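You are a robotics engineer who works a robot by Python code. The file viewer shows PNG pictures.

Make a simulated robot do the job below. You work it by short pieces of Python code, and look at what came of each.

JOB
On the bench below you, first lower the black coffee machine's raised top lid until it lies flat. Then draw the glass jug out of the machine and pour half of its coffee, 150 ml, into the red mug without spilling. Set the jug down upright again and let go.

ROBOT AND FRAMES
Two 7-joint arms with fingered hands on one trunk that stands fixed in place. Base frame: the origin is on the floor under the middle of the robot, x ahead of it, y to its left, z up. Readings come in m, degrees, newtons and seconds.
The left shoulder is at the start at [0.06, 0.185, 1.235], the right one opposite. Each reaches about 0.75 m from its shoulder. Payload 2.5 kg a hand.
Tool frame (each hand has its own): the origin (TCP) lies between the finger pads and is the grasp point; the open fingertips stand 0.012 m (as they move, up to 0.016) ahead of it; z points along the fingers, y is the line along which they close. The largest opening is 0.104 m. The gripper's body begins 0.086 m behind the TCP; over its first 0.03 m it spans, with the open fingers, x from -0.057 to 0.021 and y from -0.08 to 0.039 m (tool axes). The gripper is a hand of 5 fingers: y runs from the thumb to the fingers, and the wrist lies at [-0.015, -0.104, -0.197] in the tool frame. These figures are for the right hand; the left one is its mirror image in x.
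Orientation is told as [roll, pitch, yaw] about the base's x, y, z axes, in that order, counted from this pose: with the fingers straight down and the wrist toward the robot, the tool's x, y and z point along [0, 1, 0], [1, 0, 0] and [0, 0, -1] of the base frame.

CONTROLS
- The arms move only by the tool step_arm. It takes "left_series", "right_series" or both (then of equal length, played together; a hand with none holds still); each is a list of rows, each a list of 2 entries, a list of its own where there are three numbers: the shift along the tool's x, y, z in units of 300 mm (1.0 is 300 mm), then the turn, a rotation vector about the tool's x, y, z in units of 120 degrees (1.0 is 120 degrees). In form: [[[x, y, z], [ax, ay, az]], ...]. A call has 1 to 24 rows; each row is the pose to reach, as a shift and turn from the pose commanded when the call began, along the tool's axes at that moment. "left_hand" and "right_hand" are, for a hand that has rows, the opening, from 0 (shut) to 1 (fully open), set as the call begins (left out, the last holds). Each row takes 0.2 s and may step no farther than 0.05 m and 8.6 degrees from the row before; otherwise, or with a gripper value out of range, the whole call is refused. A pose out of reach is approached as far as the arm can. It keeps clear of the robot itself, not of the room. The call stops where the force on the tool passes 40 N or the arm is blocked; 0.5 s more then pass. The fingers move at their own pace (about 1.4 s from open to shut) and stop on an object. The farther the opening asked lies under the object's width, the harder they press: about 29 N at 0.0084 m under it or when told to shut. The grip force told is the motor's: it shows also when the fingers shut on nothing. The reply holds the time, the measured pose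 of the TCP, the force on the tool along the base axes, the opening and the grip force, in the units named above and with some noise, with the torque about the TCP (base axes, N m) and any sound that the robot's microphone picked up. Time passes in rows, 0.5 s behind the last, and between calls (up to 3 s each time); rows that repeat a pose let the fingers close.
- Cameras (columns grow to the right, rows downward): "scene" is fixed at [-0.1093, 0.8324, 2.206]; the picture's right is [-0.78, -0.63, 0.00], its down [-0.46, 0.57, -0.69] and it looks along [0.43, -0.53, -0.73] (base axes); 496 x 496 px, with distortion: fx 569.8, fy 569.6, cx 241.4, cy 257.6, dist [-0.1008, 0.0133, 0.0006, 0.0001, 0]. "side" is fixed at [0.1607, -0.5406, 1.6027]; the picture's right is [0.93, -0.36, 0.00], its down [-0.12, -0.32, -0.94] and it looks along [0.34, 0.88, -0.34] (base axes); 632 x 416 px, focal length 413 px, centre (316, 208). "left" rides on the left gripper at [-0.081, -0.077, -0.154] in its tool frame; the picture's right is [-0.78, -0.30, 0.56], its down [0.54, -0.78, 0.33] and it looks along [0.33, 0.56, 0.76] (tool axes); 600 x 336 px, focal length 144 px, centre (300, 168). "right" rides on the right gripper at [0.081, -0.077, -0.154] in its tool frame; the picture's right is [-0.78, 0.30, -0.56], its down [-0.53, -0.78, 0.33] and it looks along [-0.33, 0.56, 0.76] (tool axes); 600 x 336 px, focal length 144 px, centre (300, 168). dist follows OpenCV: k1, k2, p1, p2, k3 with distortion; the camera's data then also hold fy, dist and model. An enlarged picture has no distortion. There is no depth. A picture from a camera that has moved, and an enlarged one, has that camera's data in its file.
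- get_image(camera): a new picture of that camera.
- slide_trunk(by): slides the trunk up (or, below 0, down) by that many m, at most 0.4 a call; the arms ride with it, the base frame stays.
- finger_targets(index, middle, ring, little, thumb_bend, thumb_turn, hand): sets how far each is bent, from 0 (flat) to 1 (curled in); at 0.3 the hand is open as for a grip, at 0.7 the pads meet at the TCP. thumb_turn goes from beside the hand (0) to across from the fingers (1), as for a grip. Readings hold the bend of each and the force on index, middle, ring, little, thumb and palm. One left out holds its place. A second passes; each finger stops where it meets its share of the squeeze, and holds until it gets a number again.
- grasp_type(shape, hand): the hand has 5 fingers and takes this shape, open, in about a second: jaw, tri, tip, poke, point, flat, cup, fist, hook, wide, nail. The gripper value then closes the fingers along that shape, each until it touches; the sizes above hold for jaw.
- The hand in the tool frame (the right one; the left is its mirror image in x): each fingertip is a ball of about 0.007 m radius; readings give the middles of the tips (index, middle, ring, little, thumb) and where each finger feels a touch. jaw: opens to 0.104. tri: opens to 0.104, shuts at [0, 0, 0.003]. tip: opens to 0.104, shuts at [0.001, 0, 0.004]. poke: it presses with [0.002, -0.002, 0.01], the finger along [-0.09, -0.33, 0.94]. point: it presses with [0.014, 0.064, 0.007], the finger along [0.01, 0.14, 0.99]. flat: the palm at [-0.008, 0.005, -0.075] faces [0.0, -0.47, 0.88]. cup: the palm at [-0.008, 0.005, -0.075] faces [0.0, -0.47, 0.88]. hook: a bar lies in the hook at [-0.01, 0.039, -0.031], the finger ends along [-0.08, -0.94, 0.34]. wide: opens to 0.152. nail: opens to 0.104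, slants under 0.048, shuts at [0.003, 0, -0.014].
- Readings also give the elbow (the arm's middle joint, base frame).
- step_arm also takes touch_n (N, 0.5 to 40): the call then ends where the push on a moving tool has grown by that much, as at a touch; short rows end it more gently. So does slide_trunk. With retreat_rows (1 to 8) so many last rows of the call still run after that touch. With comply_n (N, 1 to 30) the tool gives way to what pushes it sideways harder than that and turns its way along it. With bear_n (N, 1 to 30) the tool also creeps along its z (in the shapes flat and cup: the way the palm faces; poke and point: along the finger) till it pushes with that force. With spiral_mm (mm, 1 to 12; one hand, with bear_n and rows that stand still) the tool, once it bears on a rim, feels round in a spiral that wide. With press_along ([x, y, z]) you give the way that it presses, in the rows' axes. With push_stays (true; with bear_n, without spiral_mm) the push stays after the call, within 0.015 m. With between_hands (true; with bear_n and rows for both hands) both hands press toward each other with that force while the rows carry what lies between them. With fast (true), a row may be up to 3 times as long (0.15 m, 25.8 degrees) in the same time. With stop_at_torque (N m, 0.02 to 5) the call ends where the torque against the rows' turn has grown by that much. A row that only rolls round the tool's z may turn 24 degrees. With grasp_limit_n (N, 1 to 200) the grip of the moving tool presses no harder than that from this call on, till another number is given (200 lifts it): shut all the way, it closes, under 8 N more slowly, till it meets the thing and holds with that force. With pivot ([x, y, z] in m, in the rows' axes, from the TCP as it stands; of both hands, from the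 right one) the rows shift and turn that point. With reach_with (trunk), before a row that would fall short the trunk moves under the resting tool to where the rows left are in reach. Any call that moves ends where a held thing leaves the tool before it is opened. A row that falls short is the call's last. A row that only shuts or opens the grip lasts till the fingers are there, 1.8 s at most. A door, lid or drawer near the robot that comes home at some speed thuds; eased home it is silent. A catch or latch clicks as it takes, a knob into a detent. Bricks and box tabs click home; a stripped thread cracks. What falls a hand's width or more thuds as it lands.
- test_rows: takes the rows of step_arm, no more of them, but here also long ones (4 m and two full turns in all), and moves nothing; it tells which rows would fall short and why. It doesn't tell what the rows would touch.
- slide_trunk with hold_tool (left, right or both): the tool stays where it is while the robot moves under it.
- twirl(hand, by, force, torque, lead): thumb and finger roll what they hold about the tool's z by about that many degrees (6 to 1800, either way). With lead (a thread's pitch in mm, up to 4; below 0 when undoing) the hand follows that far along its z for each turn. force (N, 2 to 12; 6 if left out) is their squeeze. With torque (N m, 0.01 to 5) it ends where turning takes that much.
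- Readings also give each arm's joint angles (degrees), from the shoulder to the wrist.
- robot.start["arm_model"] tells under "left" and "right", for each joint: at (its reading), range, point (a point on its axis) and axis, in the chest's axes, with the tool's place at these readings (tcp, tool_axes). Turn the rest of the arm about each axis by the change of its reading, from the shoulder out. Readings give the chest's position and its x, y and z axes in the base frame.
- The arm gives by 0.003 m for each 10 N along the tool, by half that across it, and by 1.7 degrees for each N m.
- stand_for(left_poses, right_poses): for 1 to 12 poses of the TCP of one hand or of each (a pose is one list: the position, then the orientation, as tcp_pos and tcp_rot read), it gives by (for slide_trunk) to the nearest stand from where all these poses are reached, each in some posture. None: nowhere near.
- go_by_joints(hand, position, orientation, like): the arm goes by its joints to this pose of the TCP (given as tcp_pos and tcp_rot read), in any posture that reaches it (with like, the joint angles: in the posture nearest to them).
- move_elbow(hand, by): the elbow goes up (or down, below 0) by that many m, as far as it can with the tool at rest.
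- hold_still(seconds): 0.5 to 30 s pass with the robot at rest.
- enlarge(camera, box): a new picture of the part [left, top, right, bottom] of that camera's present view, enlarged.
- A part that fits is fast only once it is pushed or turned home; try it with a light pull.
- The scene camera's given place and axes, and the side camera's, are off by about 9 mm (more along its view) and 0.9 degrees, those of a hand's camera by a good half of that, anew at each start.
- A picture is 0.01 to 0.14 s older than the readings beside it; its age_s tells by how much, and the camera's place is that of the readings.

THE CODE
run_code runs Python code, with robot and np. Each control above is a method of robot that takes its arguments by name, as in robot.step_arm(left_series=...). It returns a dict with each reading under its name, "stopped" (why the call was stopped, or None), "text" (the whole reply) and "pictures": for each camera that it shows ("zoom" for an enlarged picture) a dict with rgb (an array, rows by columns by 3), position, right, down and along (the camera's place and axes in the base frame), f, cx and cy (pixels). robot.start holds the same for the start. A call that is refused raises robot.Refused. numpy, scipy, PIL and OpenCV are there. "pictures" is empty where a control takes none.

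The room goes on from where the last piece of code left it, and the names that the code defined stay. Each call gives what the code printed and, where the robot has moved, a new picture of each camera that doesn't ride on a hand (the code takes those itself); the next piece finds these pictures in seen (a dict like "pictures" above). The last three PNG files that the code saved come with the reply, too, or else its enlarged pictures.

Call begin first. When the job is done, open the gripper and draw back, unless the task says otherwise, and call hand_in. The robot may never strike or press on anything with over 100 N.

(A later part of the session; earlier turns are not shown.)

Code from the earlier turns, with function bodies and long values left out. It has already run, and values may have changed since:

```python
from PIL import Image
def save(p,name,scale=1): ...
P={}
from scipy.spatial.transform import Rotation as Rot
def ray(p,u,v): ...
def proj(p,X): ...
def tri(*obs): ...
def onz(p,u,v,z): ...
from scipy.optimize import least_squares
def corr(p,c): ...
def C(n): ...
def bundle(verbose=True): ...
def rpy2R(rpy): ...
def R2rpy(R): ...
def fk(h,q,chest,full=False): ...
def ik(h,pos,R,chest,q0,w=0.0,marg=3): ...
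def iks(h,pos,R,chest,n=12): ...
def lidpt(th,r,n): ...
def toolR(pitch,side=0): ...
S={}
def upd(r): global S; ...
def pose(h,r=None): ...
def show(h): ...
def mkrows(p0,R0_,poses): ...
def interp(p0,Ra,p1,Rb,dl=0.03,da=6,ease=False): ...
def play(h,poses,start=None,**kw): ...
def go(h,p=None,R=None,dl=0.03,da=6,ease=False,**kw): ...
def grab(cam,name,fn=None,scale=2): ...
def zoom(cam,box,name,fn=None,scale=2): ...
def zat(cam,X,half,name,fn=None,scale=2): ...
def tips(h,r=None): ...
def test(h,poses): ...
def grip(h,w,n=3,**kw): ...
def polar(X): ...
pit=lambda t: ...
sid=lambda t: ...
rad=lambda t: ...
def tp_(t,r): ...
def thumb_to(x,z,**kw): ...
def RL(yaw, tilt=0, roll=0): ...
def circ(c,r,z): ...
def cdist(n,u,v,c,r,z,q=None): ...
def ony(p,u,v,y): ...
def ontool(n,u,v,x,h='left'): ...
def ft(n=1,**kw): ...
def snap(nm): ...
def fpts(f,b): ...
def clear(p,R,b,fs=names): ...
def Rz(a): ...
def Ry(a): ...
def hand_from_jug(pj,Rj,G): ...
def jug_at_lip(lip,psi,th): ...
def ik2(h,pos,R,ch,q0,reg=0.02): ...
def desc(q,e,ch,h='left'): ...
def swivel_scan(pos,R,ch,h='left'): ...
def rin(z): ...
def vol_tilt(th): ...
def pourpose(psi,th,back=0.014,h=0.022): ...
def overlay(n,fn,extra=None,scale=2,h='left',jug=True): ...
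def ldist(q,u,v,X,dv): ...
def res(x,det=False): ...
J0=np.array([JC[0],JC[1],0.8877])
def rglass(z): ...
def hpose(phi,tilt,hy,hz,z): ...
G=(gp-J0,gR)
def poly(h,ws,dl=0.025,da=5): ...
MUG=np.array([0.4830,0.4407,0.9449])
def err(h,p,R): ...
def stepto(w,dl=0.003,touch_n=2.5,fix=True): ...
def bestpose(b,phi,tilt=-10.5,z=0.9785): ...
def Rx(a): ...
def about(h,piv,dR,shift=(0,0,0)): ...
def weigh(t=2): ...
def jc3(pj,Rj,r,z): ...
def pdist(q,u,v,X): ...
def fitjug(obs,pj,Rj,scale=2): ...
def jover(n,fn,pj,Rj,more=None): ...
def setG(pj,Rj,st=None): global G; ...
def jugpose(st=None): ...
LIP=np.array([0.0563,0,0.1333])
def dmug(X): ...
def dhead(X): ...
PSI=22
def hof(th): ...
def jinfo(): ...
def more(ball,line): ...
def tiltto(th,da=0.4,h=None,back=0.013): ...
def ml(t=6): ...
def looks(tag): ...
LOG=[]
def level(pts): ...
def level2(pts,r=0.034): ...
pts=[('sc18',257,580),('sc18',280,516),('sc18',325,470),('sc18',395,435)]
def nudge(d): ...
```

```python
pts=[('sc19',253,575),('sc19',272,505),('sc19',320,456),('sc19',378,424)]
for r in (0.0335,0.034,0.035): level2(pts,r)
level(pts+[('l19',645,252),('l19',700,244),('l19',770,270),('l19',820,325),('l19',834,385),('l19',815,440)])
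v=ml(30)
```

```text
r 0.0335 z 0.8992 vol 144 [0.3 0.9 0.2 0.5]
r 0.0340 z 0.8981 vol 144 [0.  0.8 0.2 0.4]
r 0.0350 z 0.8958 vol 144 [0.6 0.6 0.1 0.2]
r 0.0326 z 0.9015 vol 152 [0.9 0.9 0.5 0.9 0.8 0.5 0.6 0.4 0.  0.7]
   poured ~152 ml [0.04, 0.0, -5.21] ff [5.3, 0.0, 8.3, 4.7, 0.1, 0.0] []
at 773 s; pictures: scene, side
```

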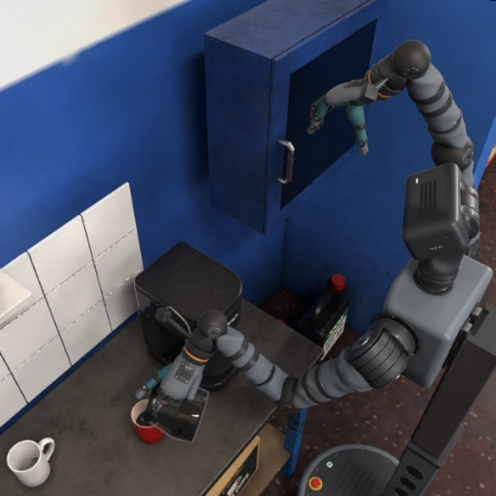

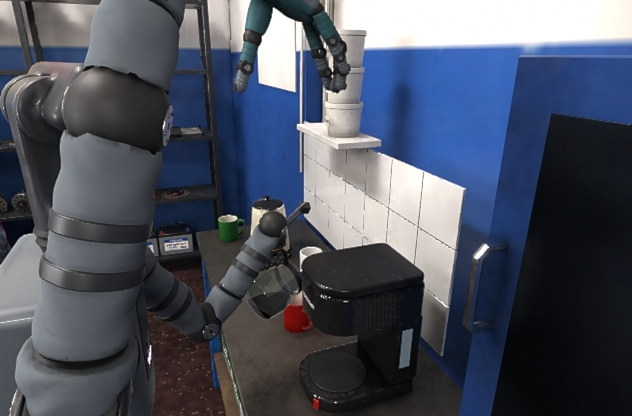

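```python
tiltto(78,da=0.4,h=0.020,back=0.014);upd(robot.hold_still(seconds=2))
tiltto(70,da=0.8,h=0.028,back=0.014);upd(robot.hold_still(seconds=2))
tiltto(60,da=1.0,h=0.040,back=0.014)
play('left',poly('left',[hand_from_jug(*pourpose(PSI,th,0.014,hof(th)+0.01),G) for th in (50,40)],dl=0.008,da=1.5));jinfo();ml(10)
c=jugpose()[0]+jugpose()[1]@[0,0,0.08]
zat('left',c,70,'l20');jover('l20','a.png',*jugpose());zat('scene',c,55,'sc20');jover('sc20','b.png',*jugpose())
```

```text
tilt 78.11 head 21.7 roll -0.0 lip-mug [-13.7  -5.   20.3] q [22.2, 7.7, 17.6, 116.1, 146.1, 107.7, -101.2] elb [0.1767, 0.2276, 1.0514]
tilt 69.82 head 22.3 roll -0.2 lip-mug [-12.4  -5.5  28.4] q [14.4, 4.7, 17.8, 123.8, 145.9, 100.4, -95.9] elb [0.1456, 0.2151, 1.0304]
tilt 60.36 head 21.7 roll 0.1 lip-mug [-13.5  -5.7  40.5] q [3.1, 4.7, 16.2, 130.5, 147.3, 91.1, -85.6] elb [0.0933, 0.2093, 1.0215]
tilt 40.08 head 22.0 roll -0.1 lip-mug [-12.   -6.3  93.3] q [-15.9, 12.9, 8.5, 136.9, 140.1, 76.0, -54.9] elb [0.0087, 0.2487, 1.0313]
   poured ~156 ml [0.11, -0.03, -5.17] ff [10.8, 0.0, 8.7, 2.5, 0.1, 0.3] []
at 800 s; pictures: scene, side, a.png, b.png
```

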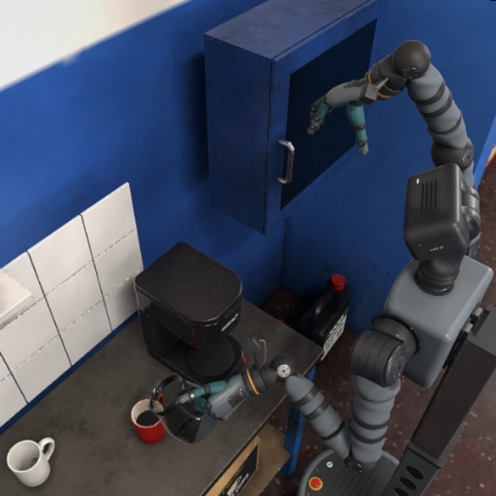

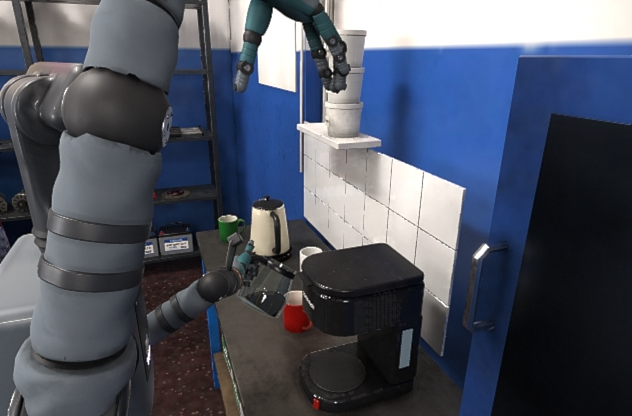

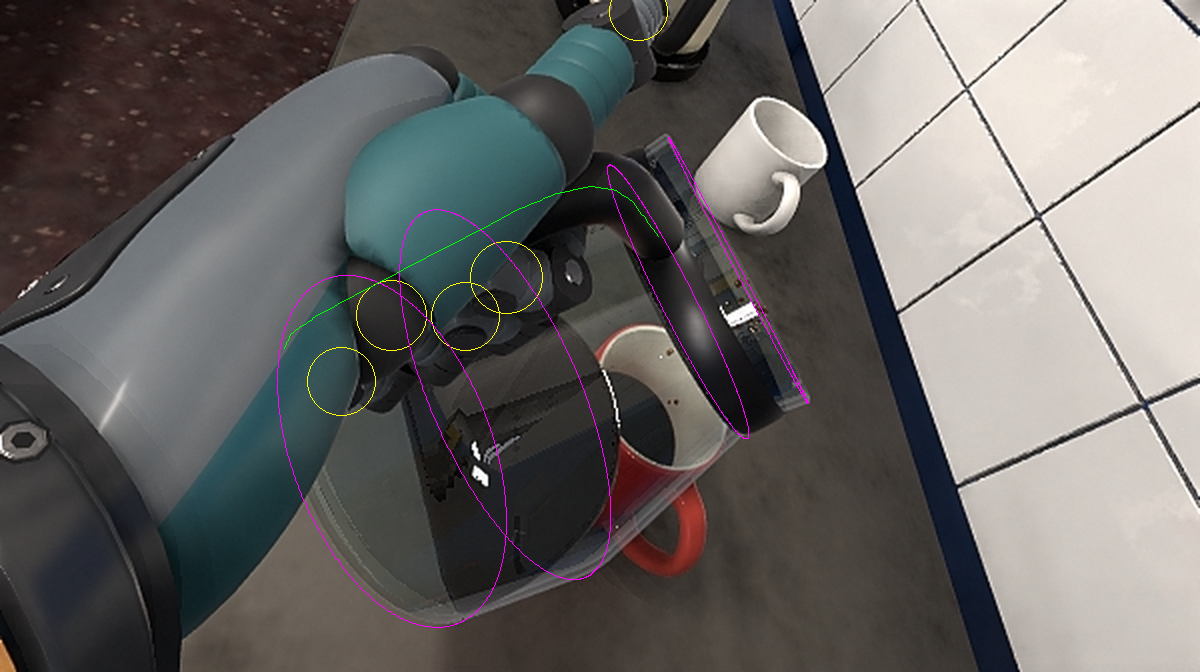

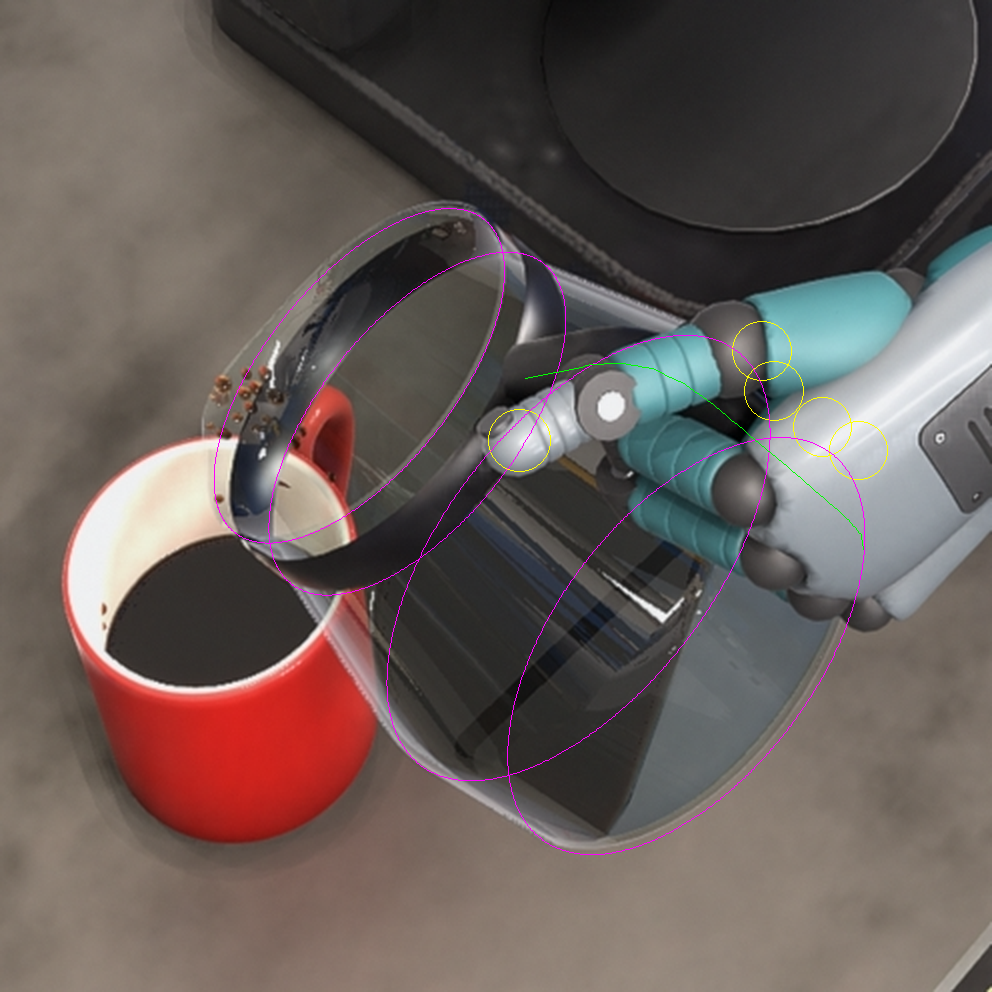

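```python
back=[pourpose(PSI,th,0.014,hof(th)+0.012) for th in (30,20,10)]+[(np.array([0.41,0.385,0.985]),Rz(12)),(np.array([0.39,0.35,0.98]),Rz(-5)),(np.array([0.385,0.342,0.94]),Rz(-12)),(np.array([0.386,0.343,0.89]),Rz(-14))]
r=test('left',[hand_from_jug(*j,G) for j in back]+[hand_from_jug(np.array([0.388,0.345,0.845]),Rz(-14),G)])
r=play('left',poly('left',[hand_from_jug(*j,G) for j in back],dl=0.009,da=2));show('left');print(jugpose()[0])
vs=[ml(30) for _ in range(2)]
zat('left',jugpose()[0]+[-0.02,0,0.07],70,'l21','a.png')
zat('side',jugpose()[0]+[-0.02,0,0.06],45,'sd21','b.png')
zat('scene',jugpose()[0]+[0.02,0.02,0.05],62,'sc21','c.png')
```

```text
every row is in reach
left fingertips at the last pose, as now bent (base frame): [[0.284, 0.356, 0.939], [0.292, 0.354, 0.926], [0.286, 0.359, 0.913], [0.289, 0.354, 0.896], [0.308, 0.406, 0.991]]
left pos [0.34, 0.343, 0.9967] rot [-106.0, -4.0, 70.9] F [0.2, 0.4, -5.2] T [-0.02, 0.16, -0.01] w 0.0609 ff [12.9, 0.0, 11.6, 2.0, 0.1, 2.1] q [-35.3, 35.1, -9.9, 91.5, 60.9, 61.3, 70.5] elb [-0.0543, 0.337, 1.0942]
[0.3829 0.3446 0.8918]
   poured ~156 ml [-0.04, -0.04, -5.17] ff [13.0, 0.0, 11.7, 1.9, 0.0, 2.1] []
   poured ~155 ml [0.06, -0.05, -5.18] ff [12.9, 0.1, 11.8, 2.0, 0.1, 2.1] []
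at 869 s; pictures: scene, side, a.png, b.png, c.png
```

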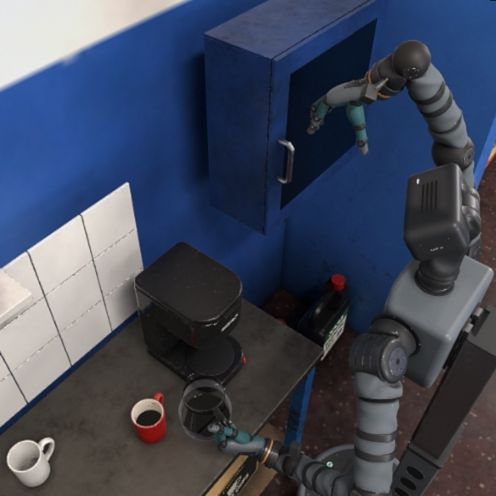

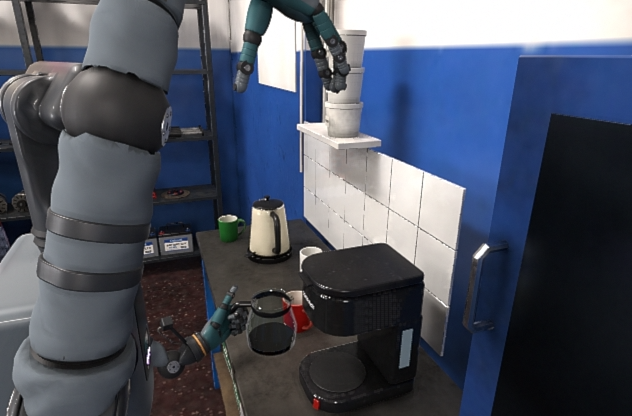

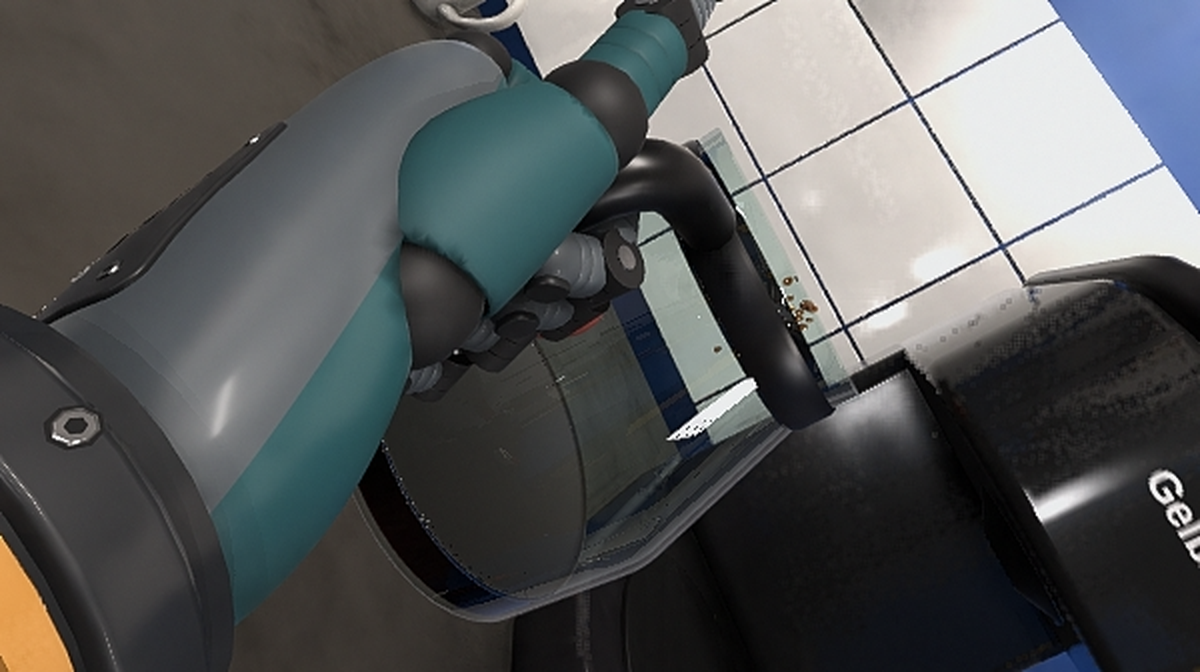

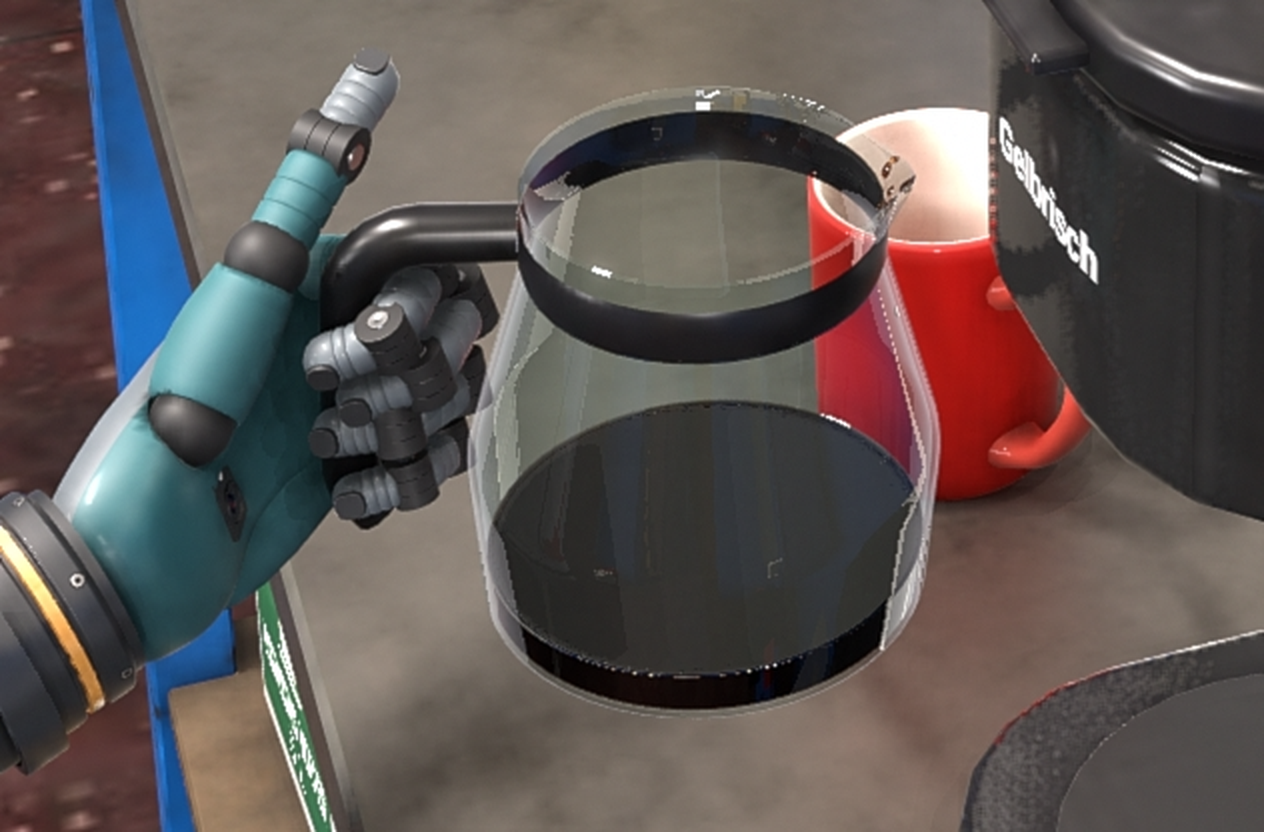

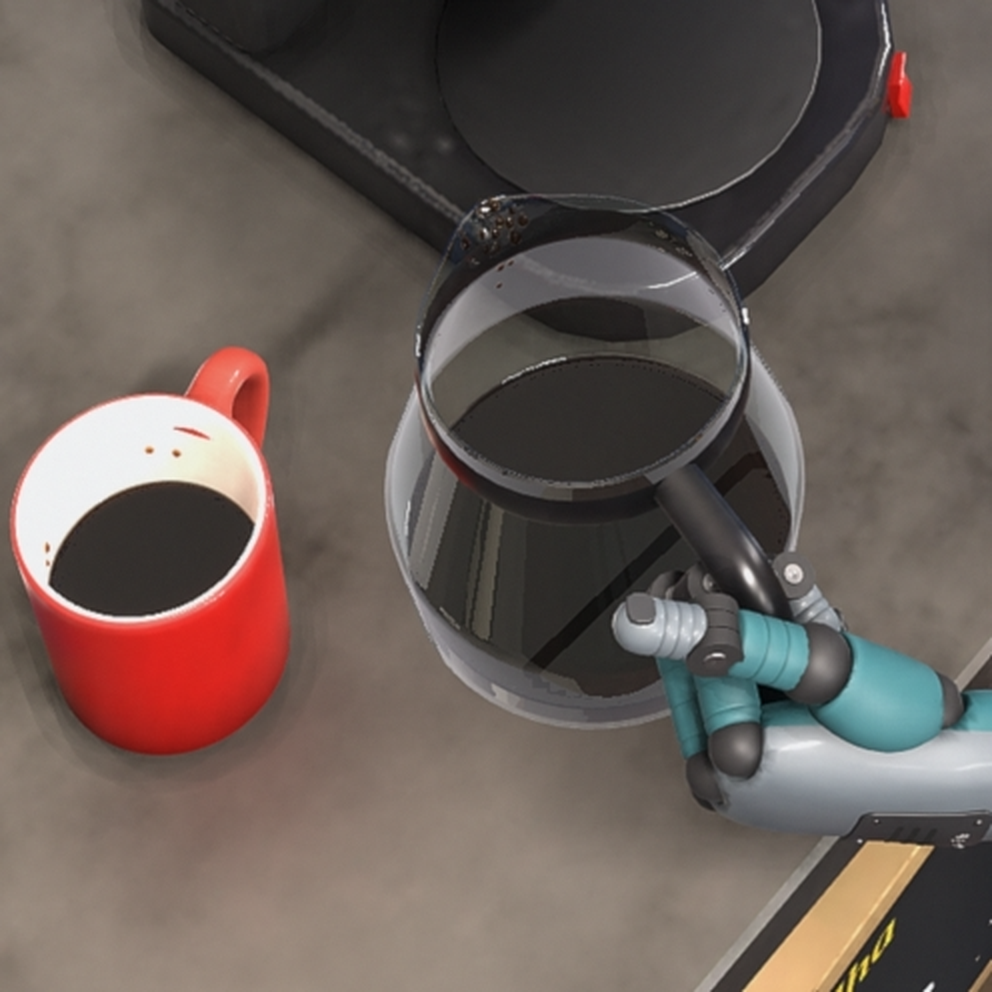

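```python
obs={'rim':[('l21',718,128),('l21',856,395),('sd21',518,190),('sd21',705,87),('sd21',690,288),('sd21',590,110),('sc21',580,481),('sc21',417,345),('sc21',747,320),('sc21',480,455)],
'bandb':[('l21',793,429),('sd21',700,363),('sd21',560,322),('sd21',840,325),('sc21',590,524)],
'kink':[('l21',645,564),('sd21',470,460),('sd21',940,440),('sc21',386,485),('sc21',804,460)],'bot':[('l21',490,621),('l21',410,577),('l21',356,500),('sd21',690,716),('sd21',540,668),('sd21',860,672),('sc21',600,728),('sc21',480,692)],
'h':[('sd21',510,232),('sd21',420,231),('sc21',680,482),('sc21',735,555),('l21',710,222),('sd21',345,295)]}
pj,Rj=fitjug(obs,*jugpose());setG(pj,Rj)
level2([('sc21',49,580),('sc21',80,520),('sc21',130,488),('sc21',180,481),('sc21',230,498),('sc21',254,525)])
yaw=Rot.from_matrix(Rj).as_euler('ZYX',degrees=True)[0]
go('left',*hand_from_jug(np.array([0.388,0.343,0.868]),Rz(yaw),G),dl=0.004,da=0.5,touch_n=2.5);print(jugpose()[0]);weigh(1)
r=go('left',*hand_from_jug(np.array([0.388,0.343,0.843]),Rz(yaw),G),dl=0.0012,da=0.5,touch_n=2.0);print(jugpose()[0]);weigh(2)
zat('side',jugpose()[0]+[-0.04,0,0.06],50,'sd22');jover('sd22','b.png',*jugpose())
```

```text
res [0.7 0.3 0.6 0.9 0.9 0.3 0.1 0.3 0.5 0.4 0.4 1.1 0.7 1.3 0.6 0.3 0.6 0.  0.6 0.4 0.3 1.8 1.1 0.3 1.4 0.7 0.5 0.3 0.3 0.7 0.2 0.1 0.8 2. ]
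jug [0.3816 0.3431 0.8904] yaw,pitch,roll [-15.4   1.1   0.5]
G [-0.0423 -0.0102  0.1056] tool z in jug [ 0.9532 -0.0788  0.292 ] x [ 0.2958  0.0423 -0.9543]
r 0.0340 z 0.8980 vol 144 [0.1 0.5 0.4 0.1 0.7 0.6]
[0.3888 0.3452 0.8672]
meanF [-0.23, -0.01, -5.04] T [-0.02, 0.16, 0.0] ff [13.0, 0.0, 12.0, 1.8, 0.0, 2.3] bend [1.0, 0.99, 1.0, 1.0] pos [0.3451, 0.3468, 0.973] [-107.3, -3.7, 70.8]
STOPPED: stopped in row 20 (left hand): the force on the tool changed by as much as was asked; the commanded pose now lies on the row's line, as far along as the tool got
[0.3887 0.3428 0.8477]
meanF [-0.21, -0.18, -3.38] T [0.07, 0.12, 0.0] ff [10.4, 0.0, 11.6, 2.1, 0.0, 2.3] bend [1.0, 0.99, 1.0, 1.0] pos [0.3453, 0.3441, 0.953] [-107.1, -3.7, 71.4]
at 878 s; pictures: scene, side, b.png
```

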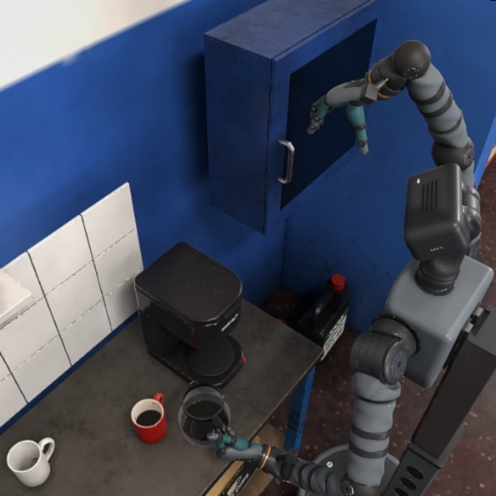

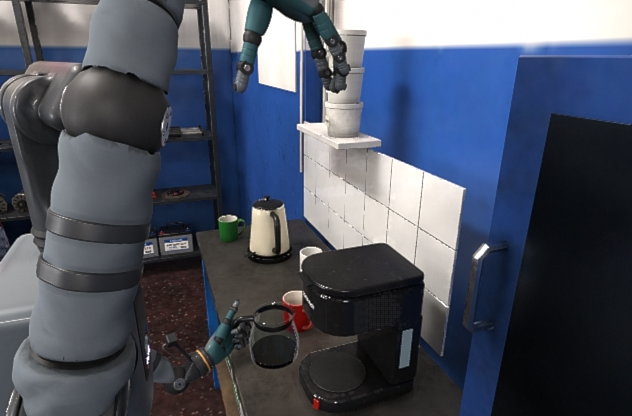

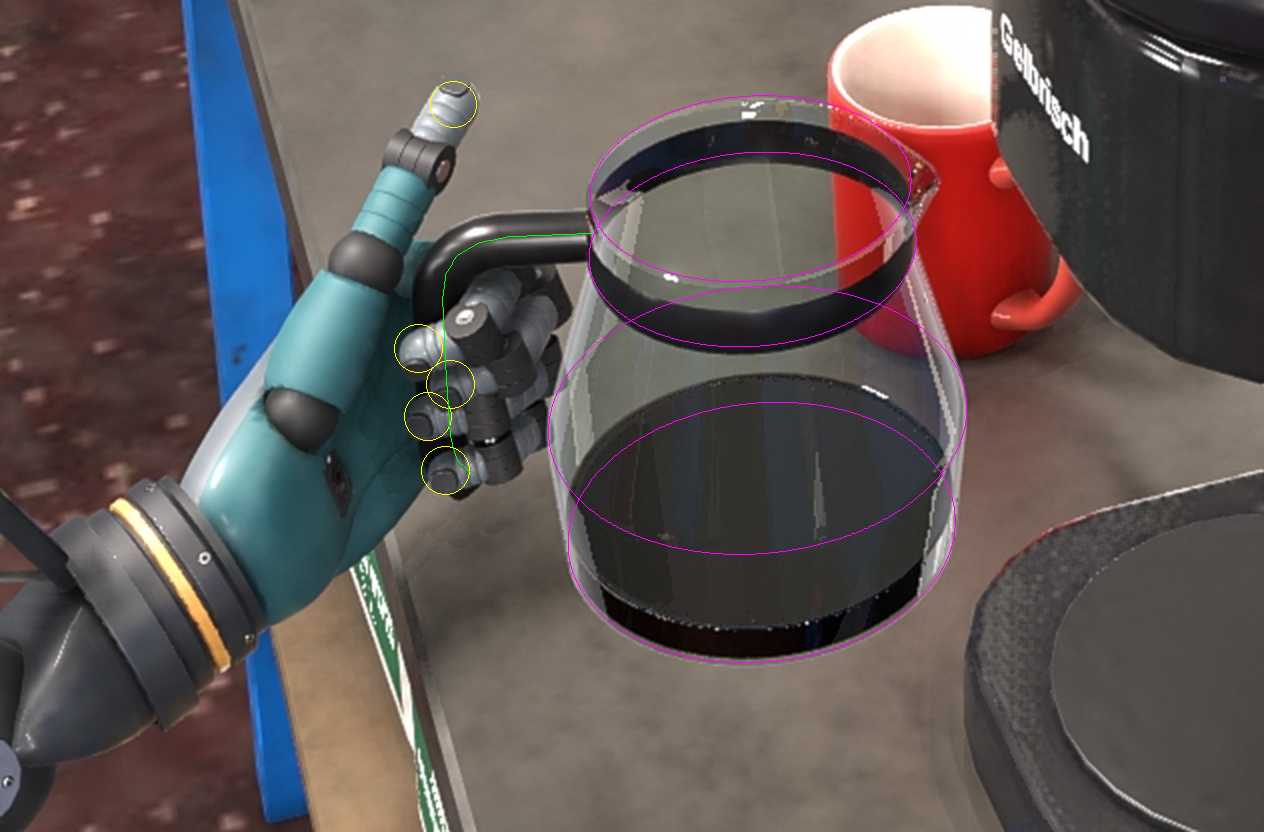

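```python
pjd,Rjd=jugpose();HGP=pjd+Rjd@np.array([-0.096,0,0.075]);ax=Rjd[:,1].copy()
for i in range(4):
    go('left',*about('left',HGP,Rot.from_rotvec(np.radians(1.5)*ax).as_matrix(),[0,0,-0.0008]),dl=0.001,da=0.4,touch_n=4);F=weigh(2)
    if F[2]>-0.7: break
for b in (0.96,0.93):
    ft(2,index=b,middle=b,ring=b,little=b);print(S['left_bend'],S['left_finger forces'],S['left_mean force'],S['left_ft_torque'],S.get('left_touch'))
c=pjd+[-0.03,0,0.07]
zat('left',c,70,'l23','a.png');zat('side',c,42,'sd23','b.png');zat('scene',c,50,'sc23','c.png')
```

```text
meanF [-0.55, 0.39, 0.88] T [0.05, 0.09, -0.03] ff [6.4, 0.1, 11.8, 2.7, 0.0, 0.9] bend [1.0, 0.99, 1.0, 1.0] pos [0.3474, 0.3419, 0.9523] [-105.8, -3.6, 71.4]
[0.98, 0.96, 0.98, 0.96, 0.77, 0.14] [1.8, 0.1, 0.5, 0.0, 0.0, 0.1] [0.03, -0.01, -0.38] [0.02, 0.07, 0.0] [[-0.0081, 0.0013, -0.0398], None, [0.034, 0.0134, -0.0291], None, None]
[0.93, 0.93, 0.93, 0.93, 0.77, 0.14] [0.0, 0.0, 0.2, 0.1, 0.1, 0.0] [-0.21, -0.25, 0.22] [0.0, 0.04, -0.03] None
at 886 s; pictures: scene, side, a.png, b.png, c.png
```

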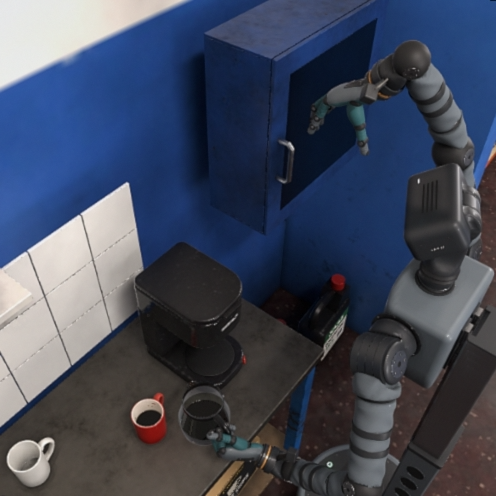

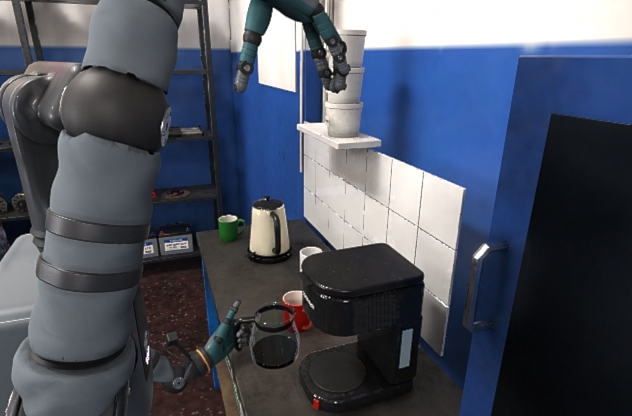

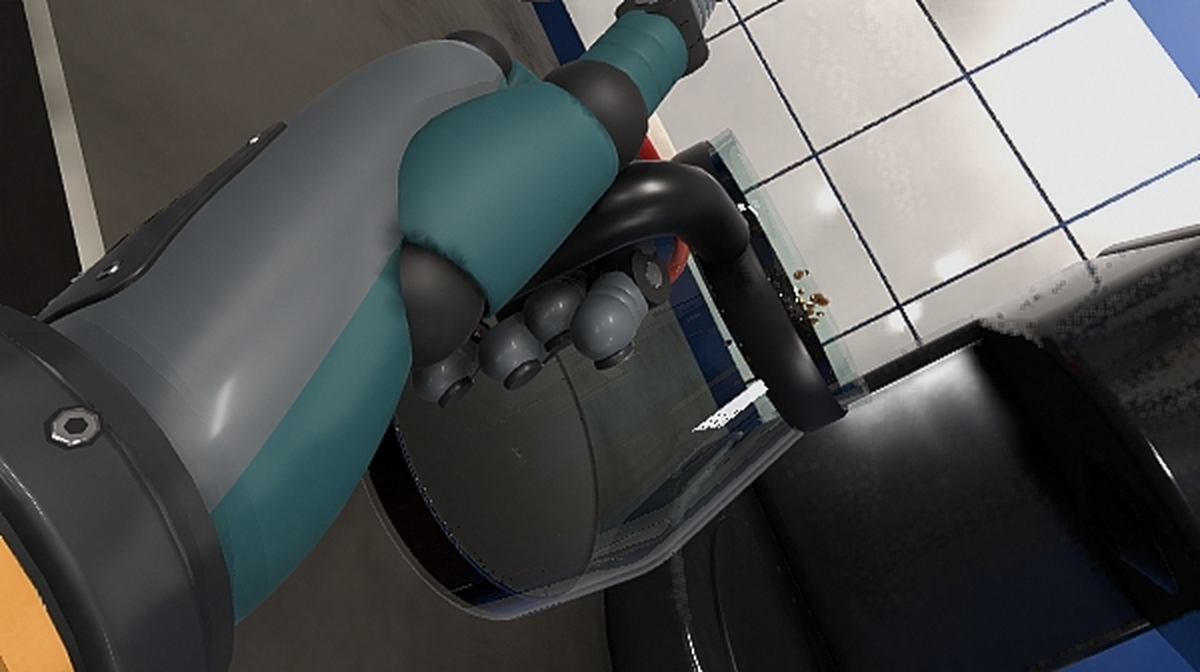

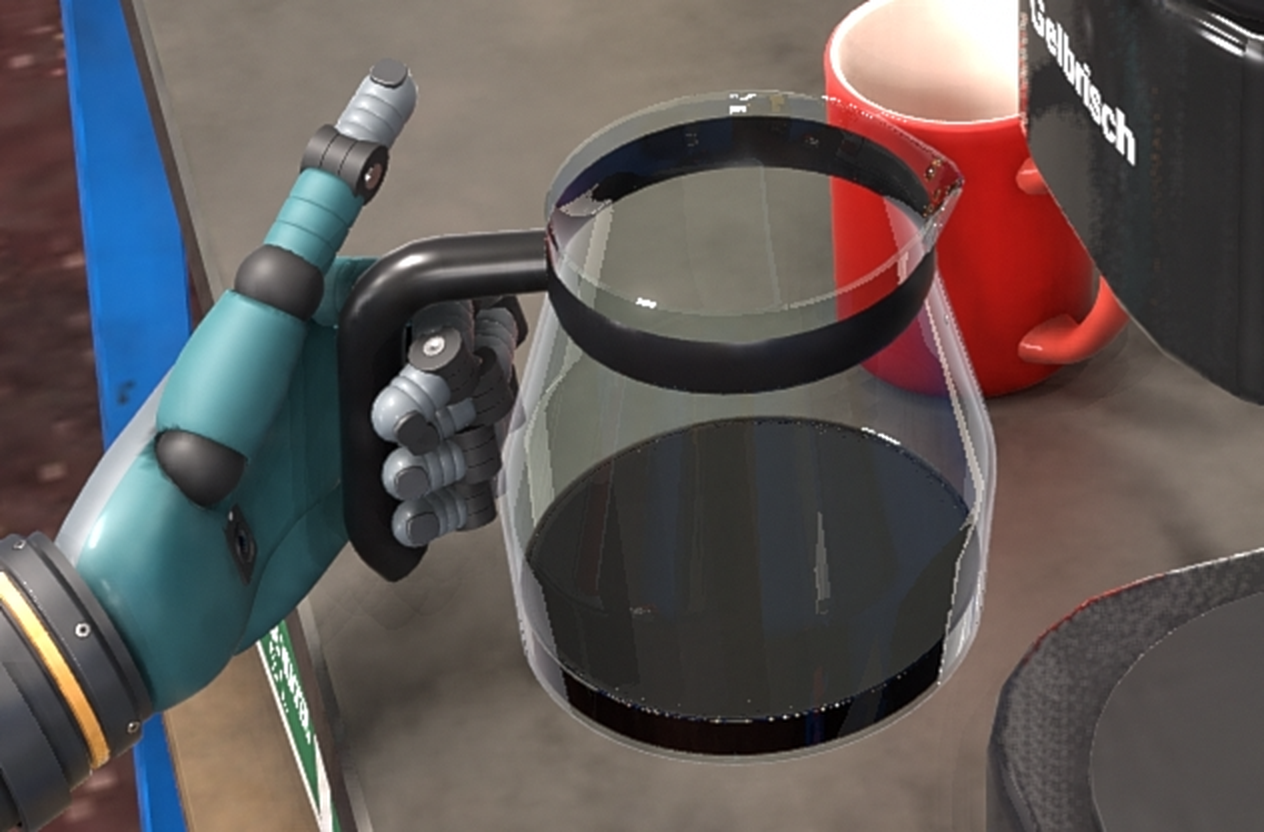

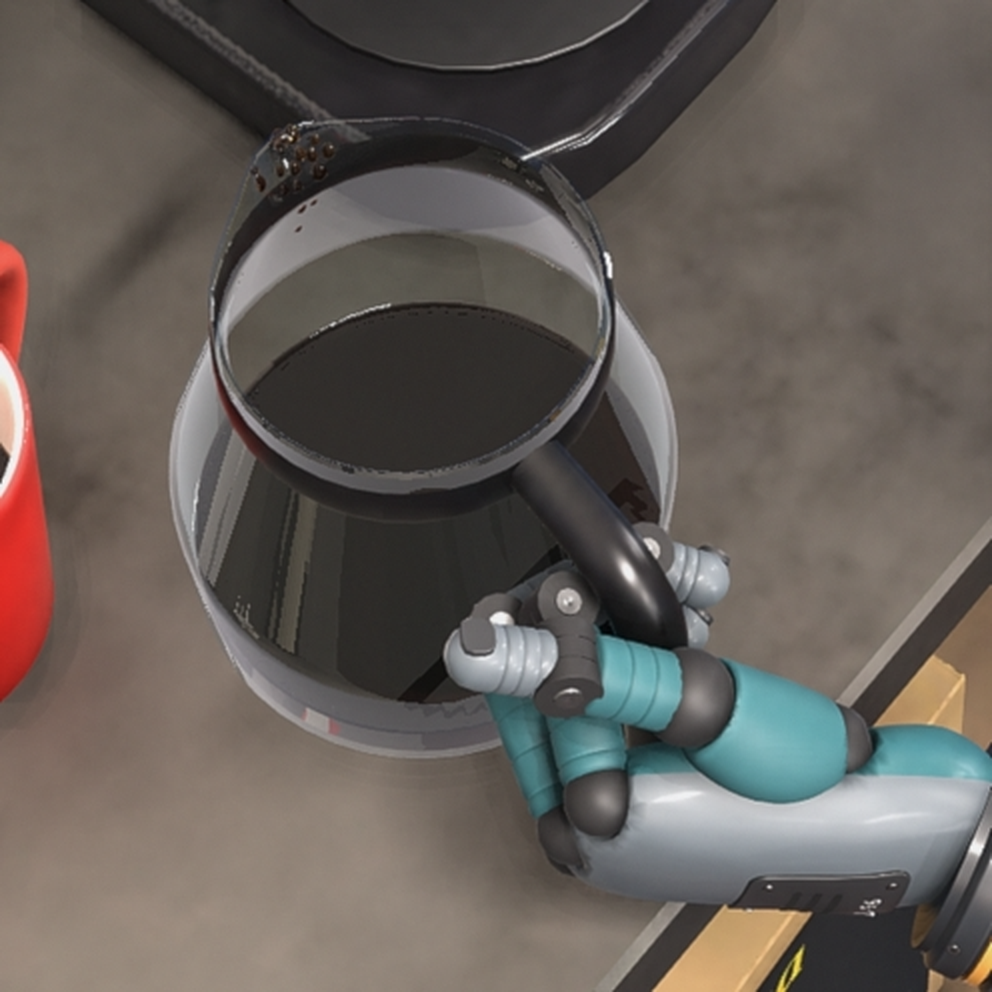

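```python
obs={'rim':[('l23',728,129),('l23',867,392),('sd23',546,215),('sd23',740,90),('sd23',725,315),('sd23',620,120),('sc23',410,476),('sc23',210,300),('sc23',612,280),('sc23',280,435)],
'bandb':[('l23',806,432),('sd23',730,393),('sd23',590,355),('sd23',880,347),('sc23',410,522)],
'kink':[('l23',662,563),('sd23',503,490),('sd23',996,460),('sc23',169,470),('sc23',678,440)],'bot':[('l23',503,619),('l23',420,578),('l23',366,495),('sd23',740,762),('sd23',570,710),('sd23',915,710),('sc23',420,757),('sc23',290,720)],
'h':[('sd23',535,260),('sd23',440,268),('sc23',540,470),('sc23',600,545),('l23',722,232),('sd23',368,350),('sd23',372,500)]}
PJ,RJ=fitjug(obs,pjd,Rjd)
yaw=Rot.from_matrix(RJ).as_euler('ZYX',degrees=True)[0];RJ0=Rz(yaw)
hc=PJ+RJ@np.array([-0.06,0,0.08]);PJ0=hc-RJ0@np.array([-0.06,0,0.08])
def tonew(w): return PJ0+RJ0@(w[0]-J0),RJ0@w[1]
def toold(w): return J0+RJ0.T@(w[0]-PJ0),RJ0.T@w[1]
po,Ro=toold(pose('left'));print('old-frame pose',po,'z',Ro[:,2],'x',Ro[:,0],'H in tool',Ro.T@(np.array([0.4075,0.1897,0.978])-po))
print((clear(po,Ro,0.93)*1000).round(1).tolist())
OUT=[]
for b in (0.92,0.90,0.88,0.86,0.84,0.82):
    c,hy,hz=bestpose(b,-6,-11,0.9785);OUT.append((b,hpose(-6,-11,hy,hz,0.9785)));print(b,round(c,4),round(hy,3),round(hz,3),OUT[-1][1][0])
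```

```text
res [0.2 0.4 0.1 0.  0.7 0.2 0.4 0.8 0.6 0.2 0.2 0.8 0.2 0.2 0.  1.3 1.4 0.1 0.1 0.3 0.1 0.  0.1 0.8 1.1 0.2 0.1 0.3 0.1 0.1 0.3 0.1 1.1 0.5 2. ]
jug [0.3896 0.3399 0.8479] yaw,pitch,roll [-12.6  -0.4   0.1]
old-frame pose [0.4602 0.1832 0.9922] z [ 0.9563 -0.1158  0.2684] x [ 0.2734  0.0289 -0.9615] H in tool [-0.0006  0.0002 -0.055 ]
[[-1.2, 14.7], [-0.7, 4.2], [0.9, 0.4], [0.7, 1.1]]
0.92 0.0011 0.002 -0.055 [0.461  0.1821 0.989 ]
0.9 0.0014 0.0 -0.052 [0.4583 0.1844 0.9884]
0.88 0.0015 -0.001 -0.049 [0.4554 0.1857 0.9878]
0.86 0.0016 -0.001 -0.046 [0.4525 0.186  0.9873]
0.84 0.0017 -0.002 -0.043 [0.4497 0.1873 0.9867]
0.82 0.0016 -0.002 -0.04 [0.4468 0.1876 0.9861]
at 886 s; pictures: none, as the robot has not moved
```

```python
def rep(): print('  ',S['left_bend'][:4],S['left_finger forces'],S['left_wrist_force'])
ok=True
for b,w in OUT:
    ft(1,index=b+0.005,middle=b+0.005,ring=b+0.005,little=b+0.005);rep()
    r=go('left',*tonew(w),dl=0.0012,da=1,touch_n=3);rep();print(b,*err('left',*tonew(w)))
    if r['stopped']: ok=False;break
if ok:
    ft(1,index=0.82,middle=0.82,ring=0.82,little=0.82)
    for w in (hpose(-4,-11.5,-0.008,-0.040,0.978),hpose(-3,-11.5,-0.016,-0.0405,0.978),hpose(-3,-11.5,-0.026,-0.040,0.978),hpose(-3,-11.5,-0.036,-0.036,0.978),hpose(-6,-11,-0.055,-0.026,0.98)):
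        r=go('left',*tonew(w),dl=0.002,da=1,touch_n=2.5);rep()
        if r['stopped']: break
show('left')
zat('left',c if False else pjd+[-0.03,0,0.07],70,'l24');jover('l24','a.png',PJ,RJ)
zat('side',pjd+[-0.03,0,0.07],42,'sd24');jover('sd24','b.png',PJ,RJ)
```

```text
[0.92, 0.92, 0.92, 0.93] [0.0, 0.1, 0.4, 0.0, 0.0, 0.0] [0.4, 0.3, -0.3]
   [0.92, 0.92, 0.92, 0.92] [0.0, 0.0, 0.0, 0.1, 0.1, 0.0] [0.8, -0.2, 0.0]
0.92 [-0.9 -0.1  0.6] [0.  0.  0.3]
   [0.9, 0.9, 0.9, 0.9] [0.1, 0.1, 0.7, 0.0, 0.0, 0.0] [-0.2, 0.8, -0.2]
   [0.9, 0.9, 0.9, 0.9] [0.1, 0.0, 0.1, 0.1, 0.0, 0.0] [-0.2, 0.5, 0.2]
0.9 [ 0.2  1.  -0.4] [0.  0.1 0.3]
   [0.88, 0.88, 0.88, 0.88] [0.1, 0.0, 0.0, 0.1, 0.0, 0.0] [-0.1, -0.9, -0.5]
   [0.88, 0.88, 0.88, 0.88] [0.1, 0.0, 0.0, 0.0, 0.1, 0.0] [-0.7, -0.3, -0.4]
0.88 [-2.1 -0.3  0.8] [ 0.1 -0.1 -0.3]
   [0.86, 0.86, 0.86, 0.86] [0.1, 0.0, 0.1, 0.1, 0.0, 0.0] [-0.1, 0.4, 0.7]
   [0.86, 0.86, 0.86, 0.86] [0.1, 0.0, 0.1, 0.0, 0.1, 0.0] [0.0, -0.6, -0.2]
0.86 [-0.4 -1.9 -0.6] [ 0.1 -0.1  0.1]
   [0.84, 0.84, 0.84, 0.84] [0.0, 0.0, 0.1, 0.0, 0.0, 0.0] [-0.3, 0.2, 0.1]
   [0.84, 0.84, 0.84, 0.84] [0.1, 0.1, 0.1, 0.1, 0.0, 0.1] [-0.9, -0.3, 0.2]
0.84 [-0.7  1.4  1.2] [-0.3  0.2  0.1]
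   [0.82, 0.82, 0.82, 0.82] [0.1, 0.1, 0.1, 0.0, 0.1, 0.0] [0.1, -0.6, 0.3]
   [0.82, 0.82, 0.82, 0.82] [0.7, 0.0, 0.0, 0.0, 0.1, 0.0] [0.7, -1.3, -0.6]
0.82 [ 0.2  0.2 -1.4] [-0.2  0.2  0.2]
   [0.82, 0.82, 0.82, 0.82] [0.0, 0.0, 0.1, 0.1, 0.0, 0.0] [-0.6, 0.7, 0.1]
   [0.82, 0.82, 0.82, 0.82] [0.0, 0.0, 0.0, 0.0, 0.0, 0.0] [-0.6, -0.3, -0.2]
   [0.82, 0.82, 0.82, 0.82] [0.0, 0.0, 0.0, 0.0, 0.0, 0.0] [-0.2, 0.2, -0.4]
   [0.82, 0.82, 0.82, 0.82] [0.0, 0.0, 0.0, 0.0, 0.0, 0.1] [-0.8, -0.2, 0.0]
   [0.82, 0.82, 0.82, 0.82] [0.0, 0.1, 0.0, 0.1, 0.0, 0.0] [0.7, -0.4, 0.0]
left pos [0.3367, 0.4048, 0.9452] rot [-100.8, 0.2, 71.5] F [0.7, -0.4, 0.0] T [0.02, 0.01, -0.02] w 0.064 ff [0.0, 0.1, 0.0, 0.1, 0.0, 0.0] q [-31.3, 38.3, -10.6, 75.7, 60.8, 59.8, 83.3] elb [-0.0356, 0.3504, 1.0915]
at 908 s; pictures: scene, side, a.png, b.png
```

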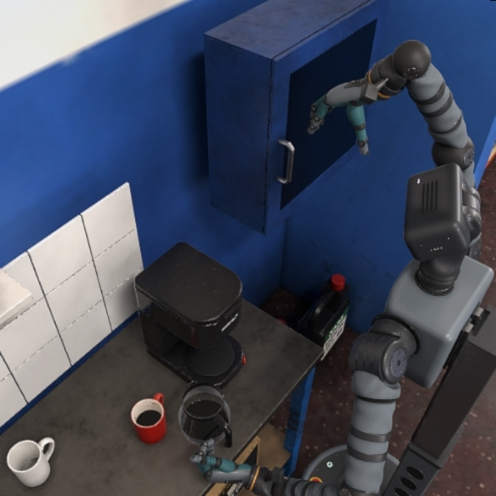

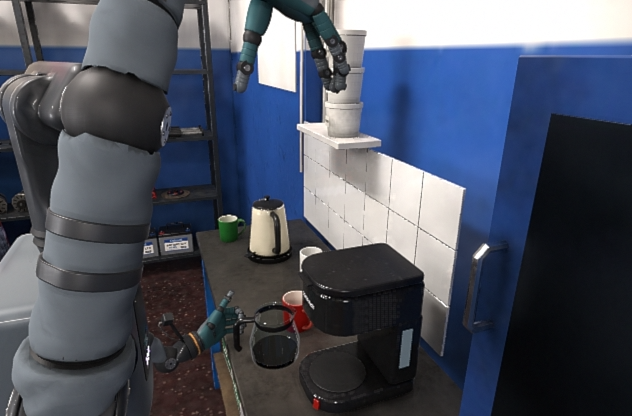

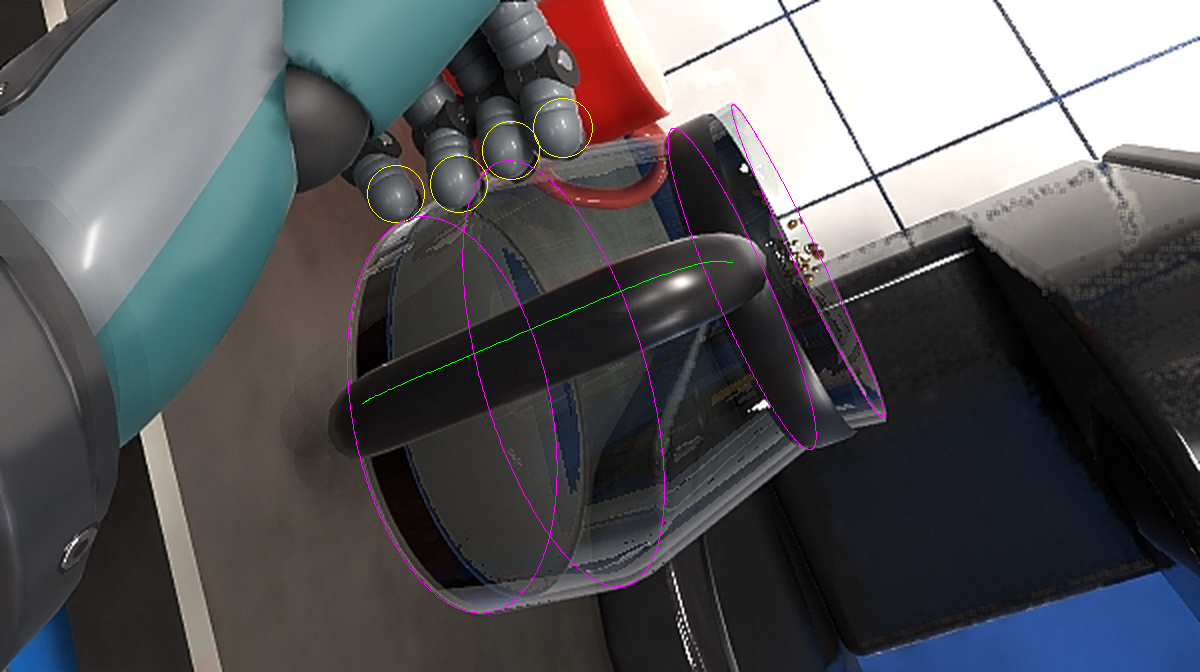

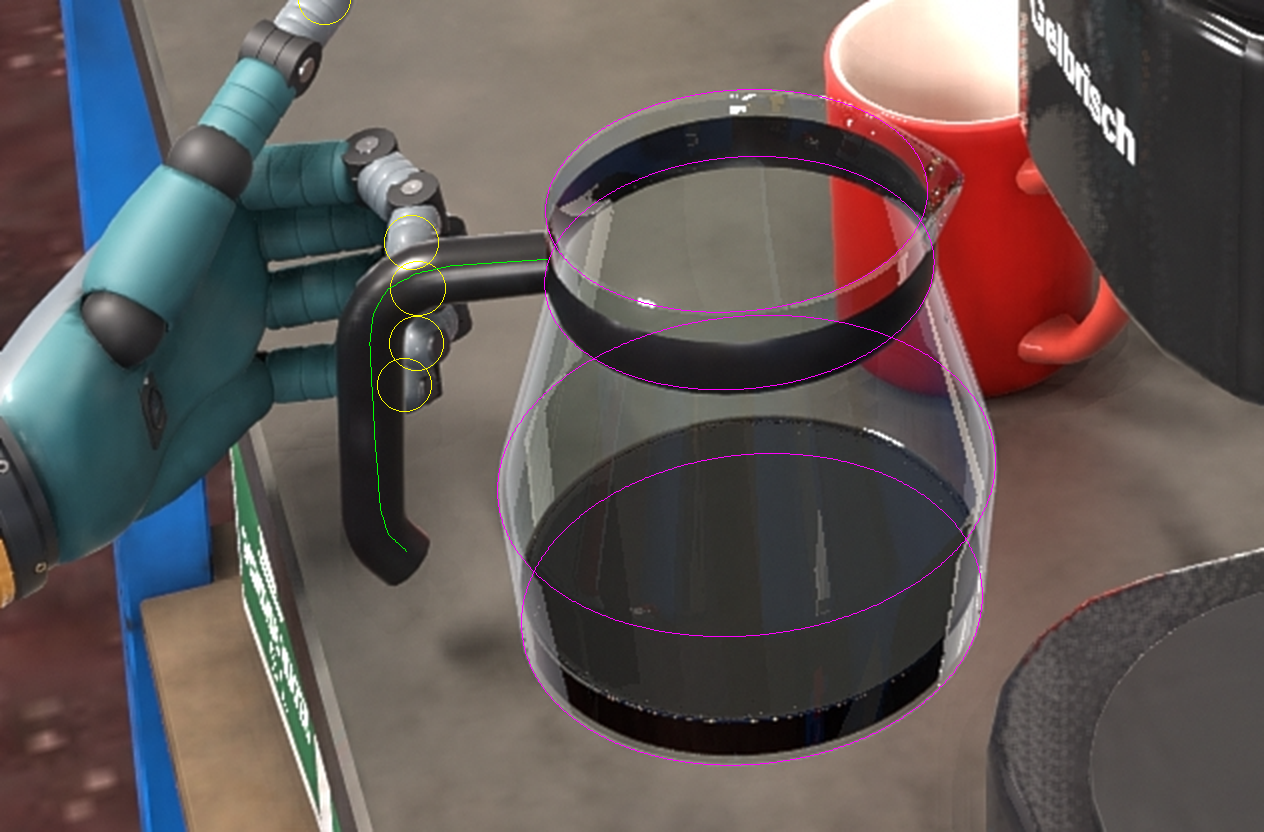

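```python
p,R=pose('left')
ws=[(p+[-0.02,0.04,0.02],R),(np.array([0.30,0.47,1.10]),R),(np.array([0.30,0.50,1.25]),RL(-15,5))]
r=test('left',poly('left',ws,dl=0.05,da=10))
play('left',poly('left',ws,dl=0.015,da=3));show('left')
upd(robot.grasp_type(shape='jaw',hand='left'));grip('left',1.0,n=6);upd(robot.hold_still(seconds=3));show('left')
zoom('scene',[115,235,275,465],'scE','a.png')
zoom('side',[215,230,440,416],'sdE','b.png')
zoom('side',[270,300,420,416],'sdE2')
Image.fromarray(np.vstack([P['sd1']['rgb'],P['sdE2']['rgb']])).resize((948,1248)).save('c.png')
```

```text
every row is in reach
left fingertips at the last pose, as now bent (base frame): [[0.278, 0.492, 1.256], [0.275, 0.494, 1.241], [0.271, 0.494, 1.226], [0.262, 0.498, 1.212], [0.277, 0.556, 1.301]]
left pos [0.3016, 0.5014, 1.2492] rot [-84.9, 0.2, 74.6] F [0.3, -0.6, -0.2] T [-0.02, 0.0, -0.01] w 0.064 ff [0.0, 0.0, 0.0, 0.1, 0.0, 0.0] q [-6.3, 143.5, -84.1, 127.7, 115.2, 81.8, 102.1] elb [0.0837, 0.3593, 1.4948]
left pos [0.3015, 0.5012, 1.2492] rot [-84.9, 0.2, 74.6] F [0.0, 0.0, 0.4] T [-0.02, 0.01, 0.04] w 0.0976 ff [0.0, 0.0, 0.0, 0.0, 0.0, 0.0] q [-6.3, 143.5, -84.1, 127.8, 115.3, 81.9, 102.1] elb [0.0837, 0.3593, 1.4948]
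at 923 s; pictures: scene, side, a.png, b.png, c.png
```

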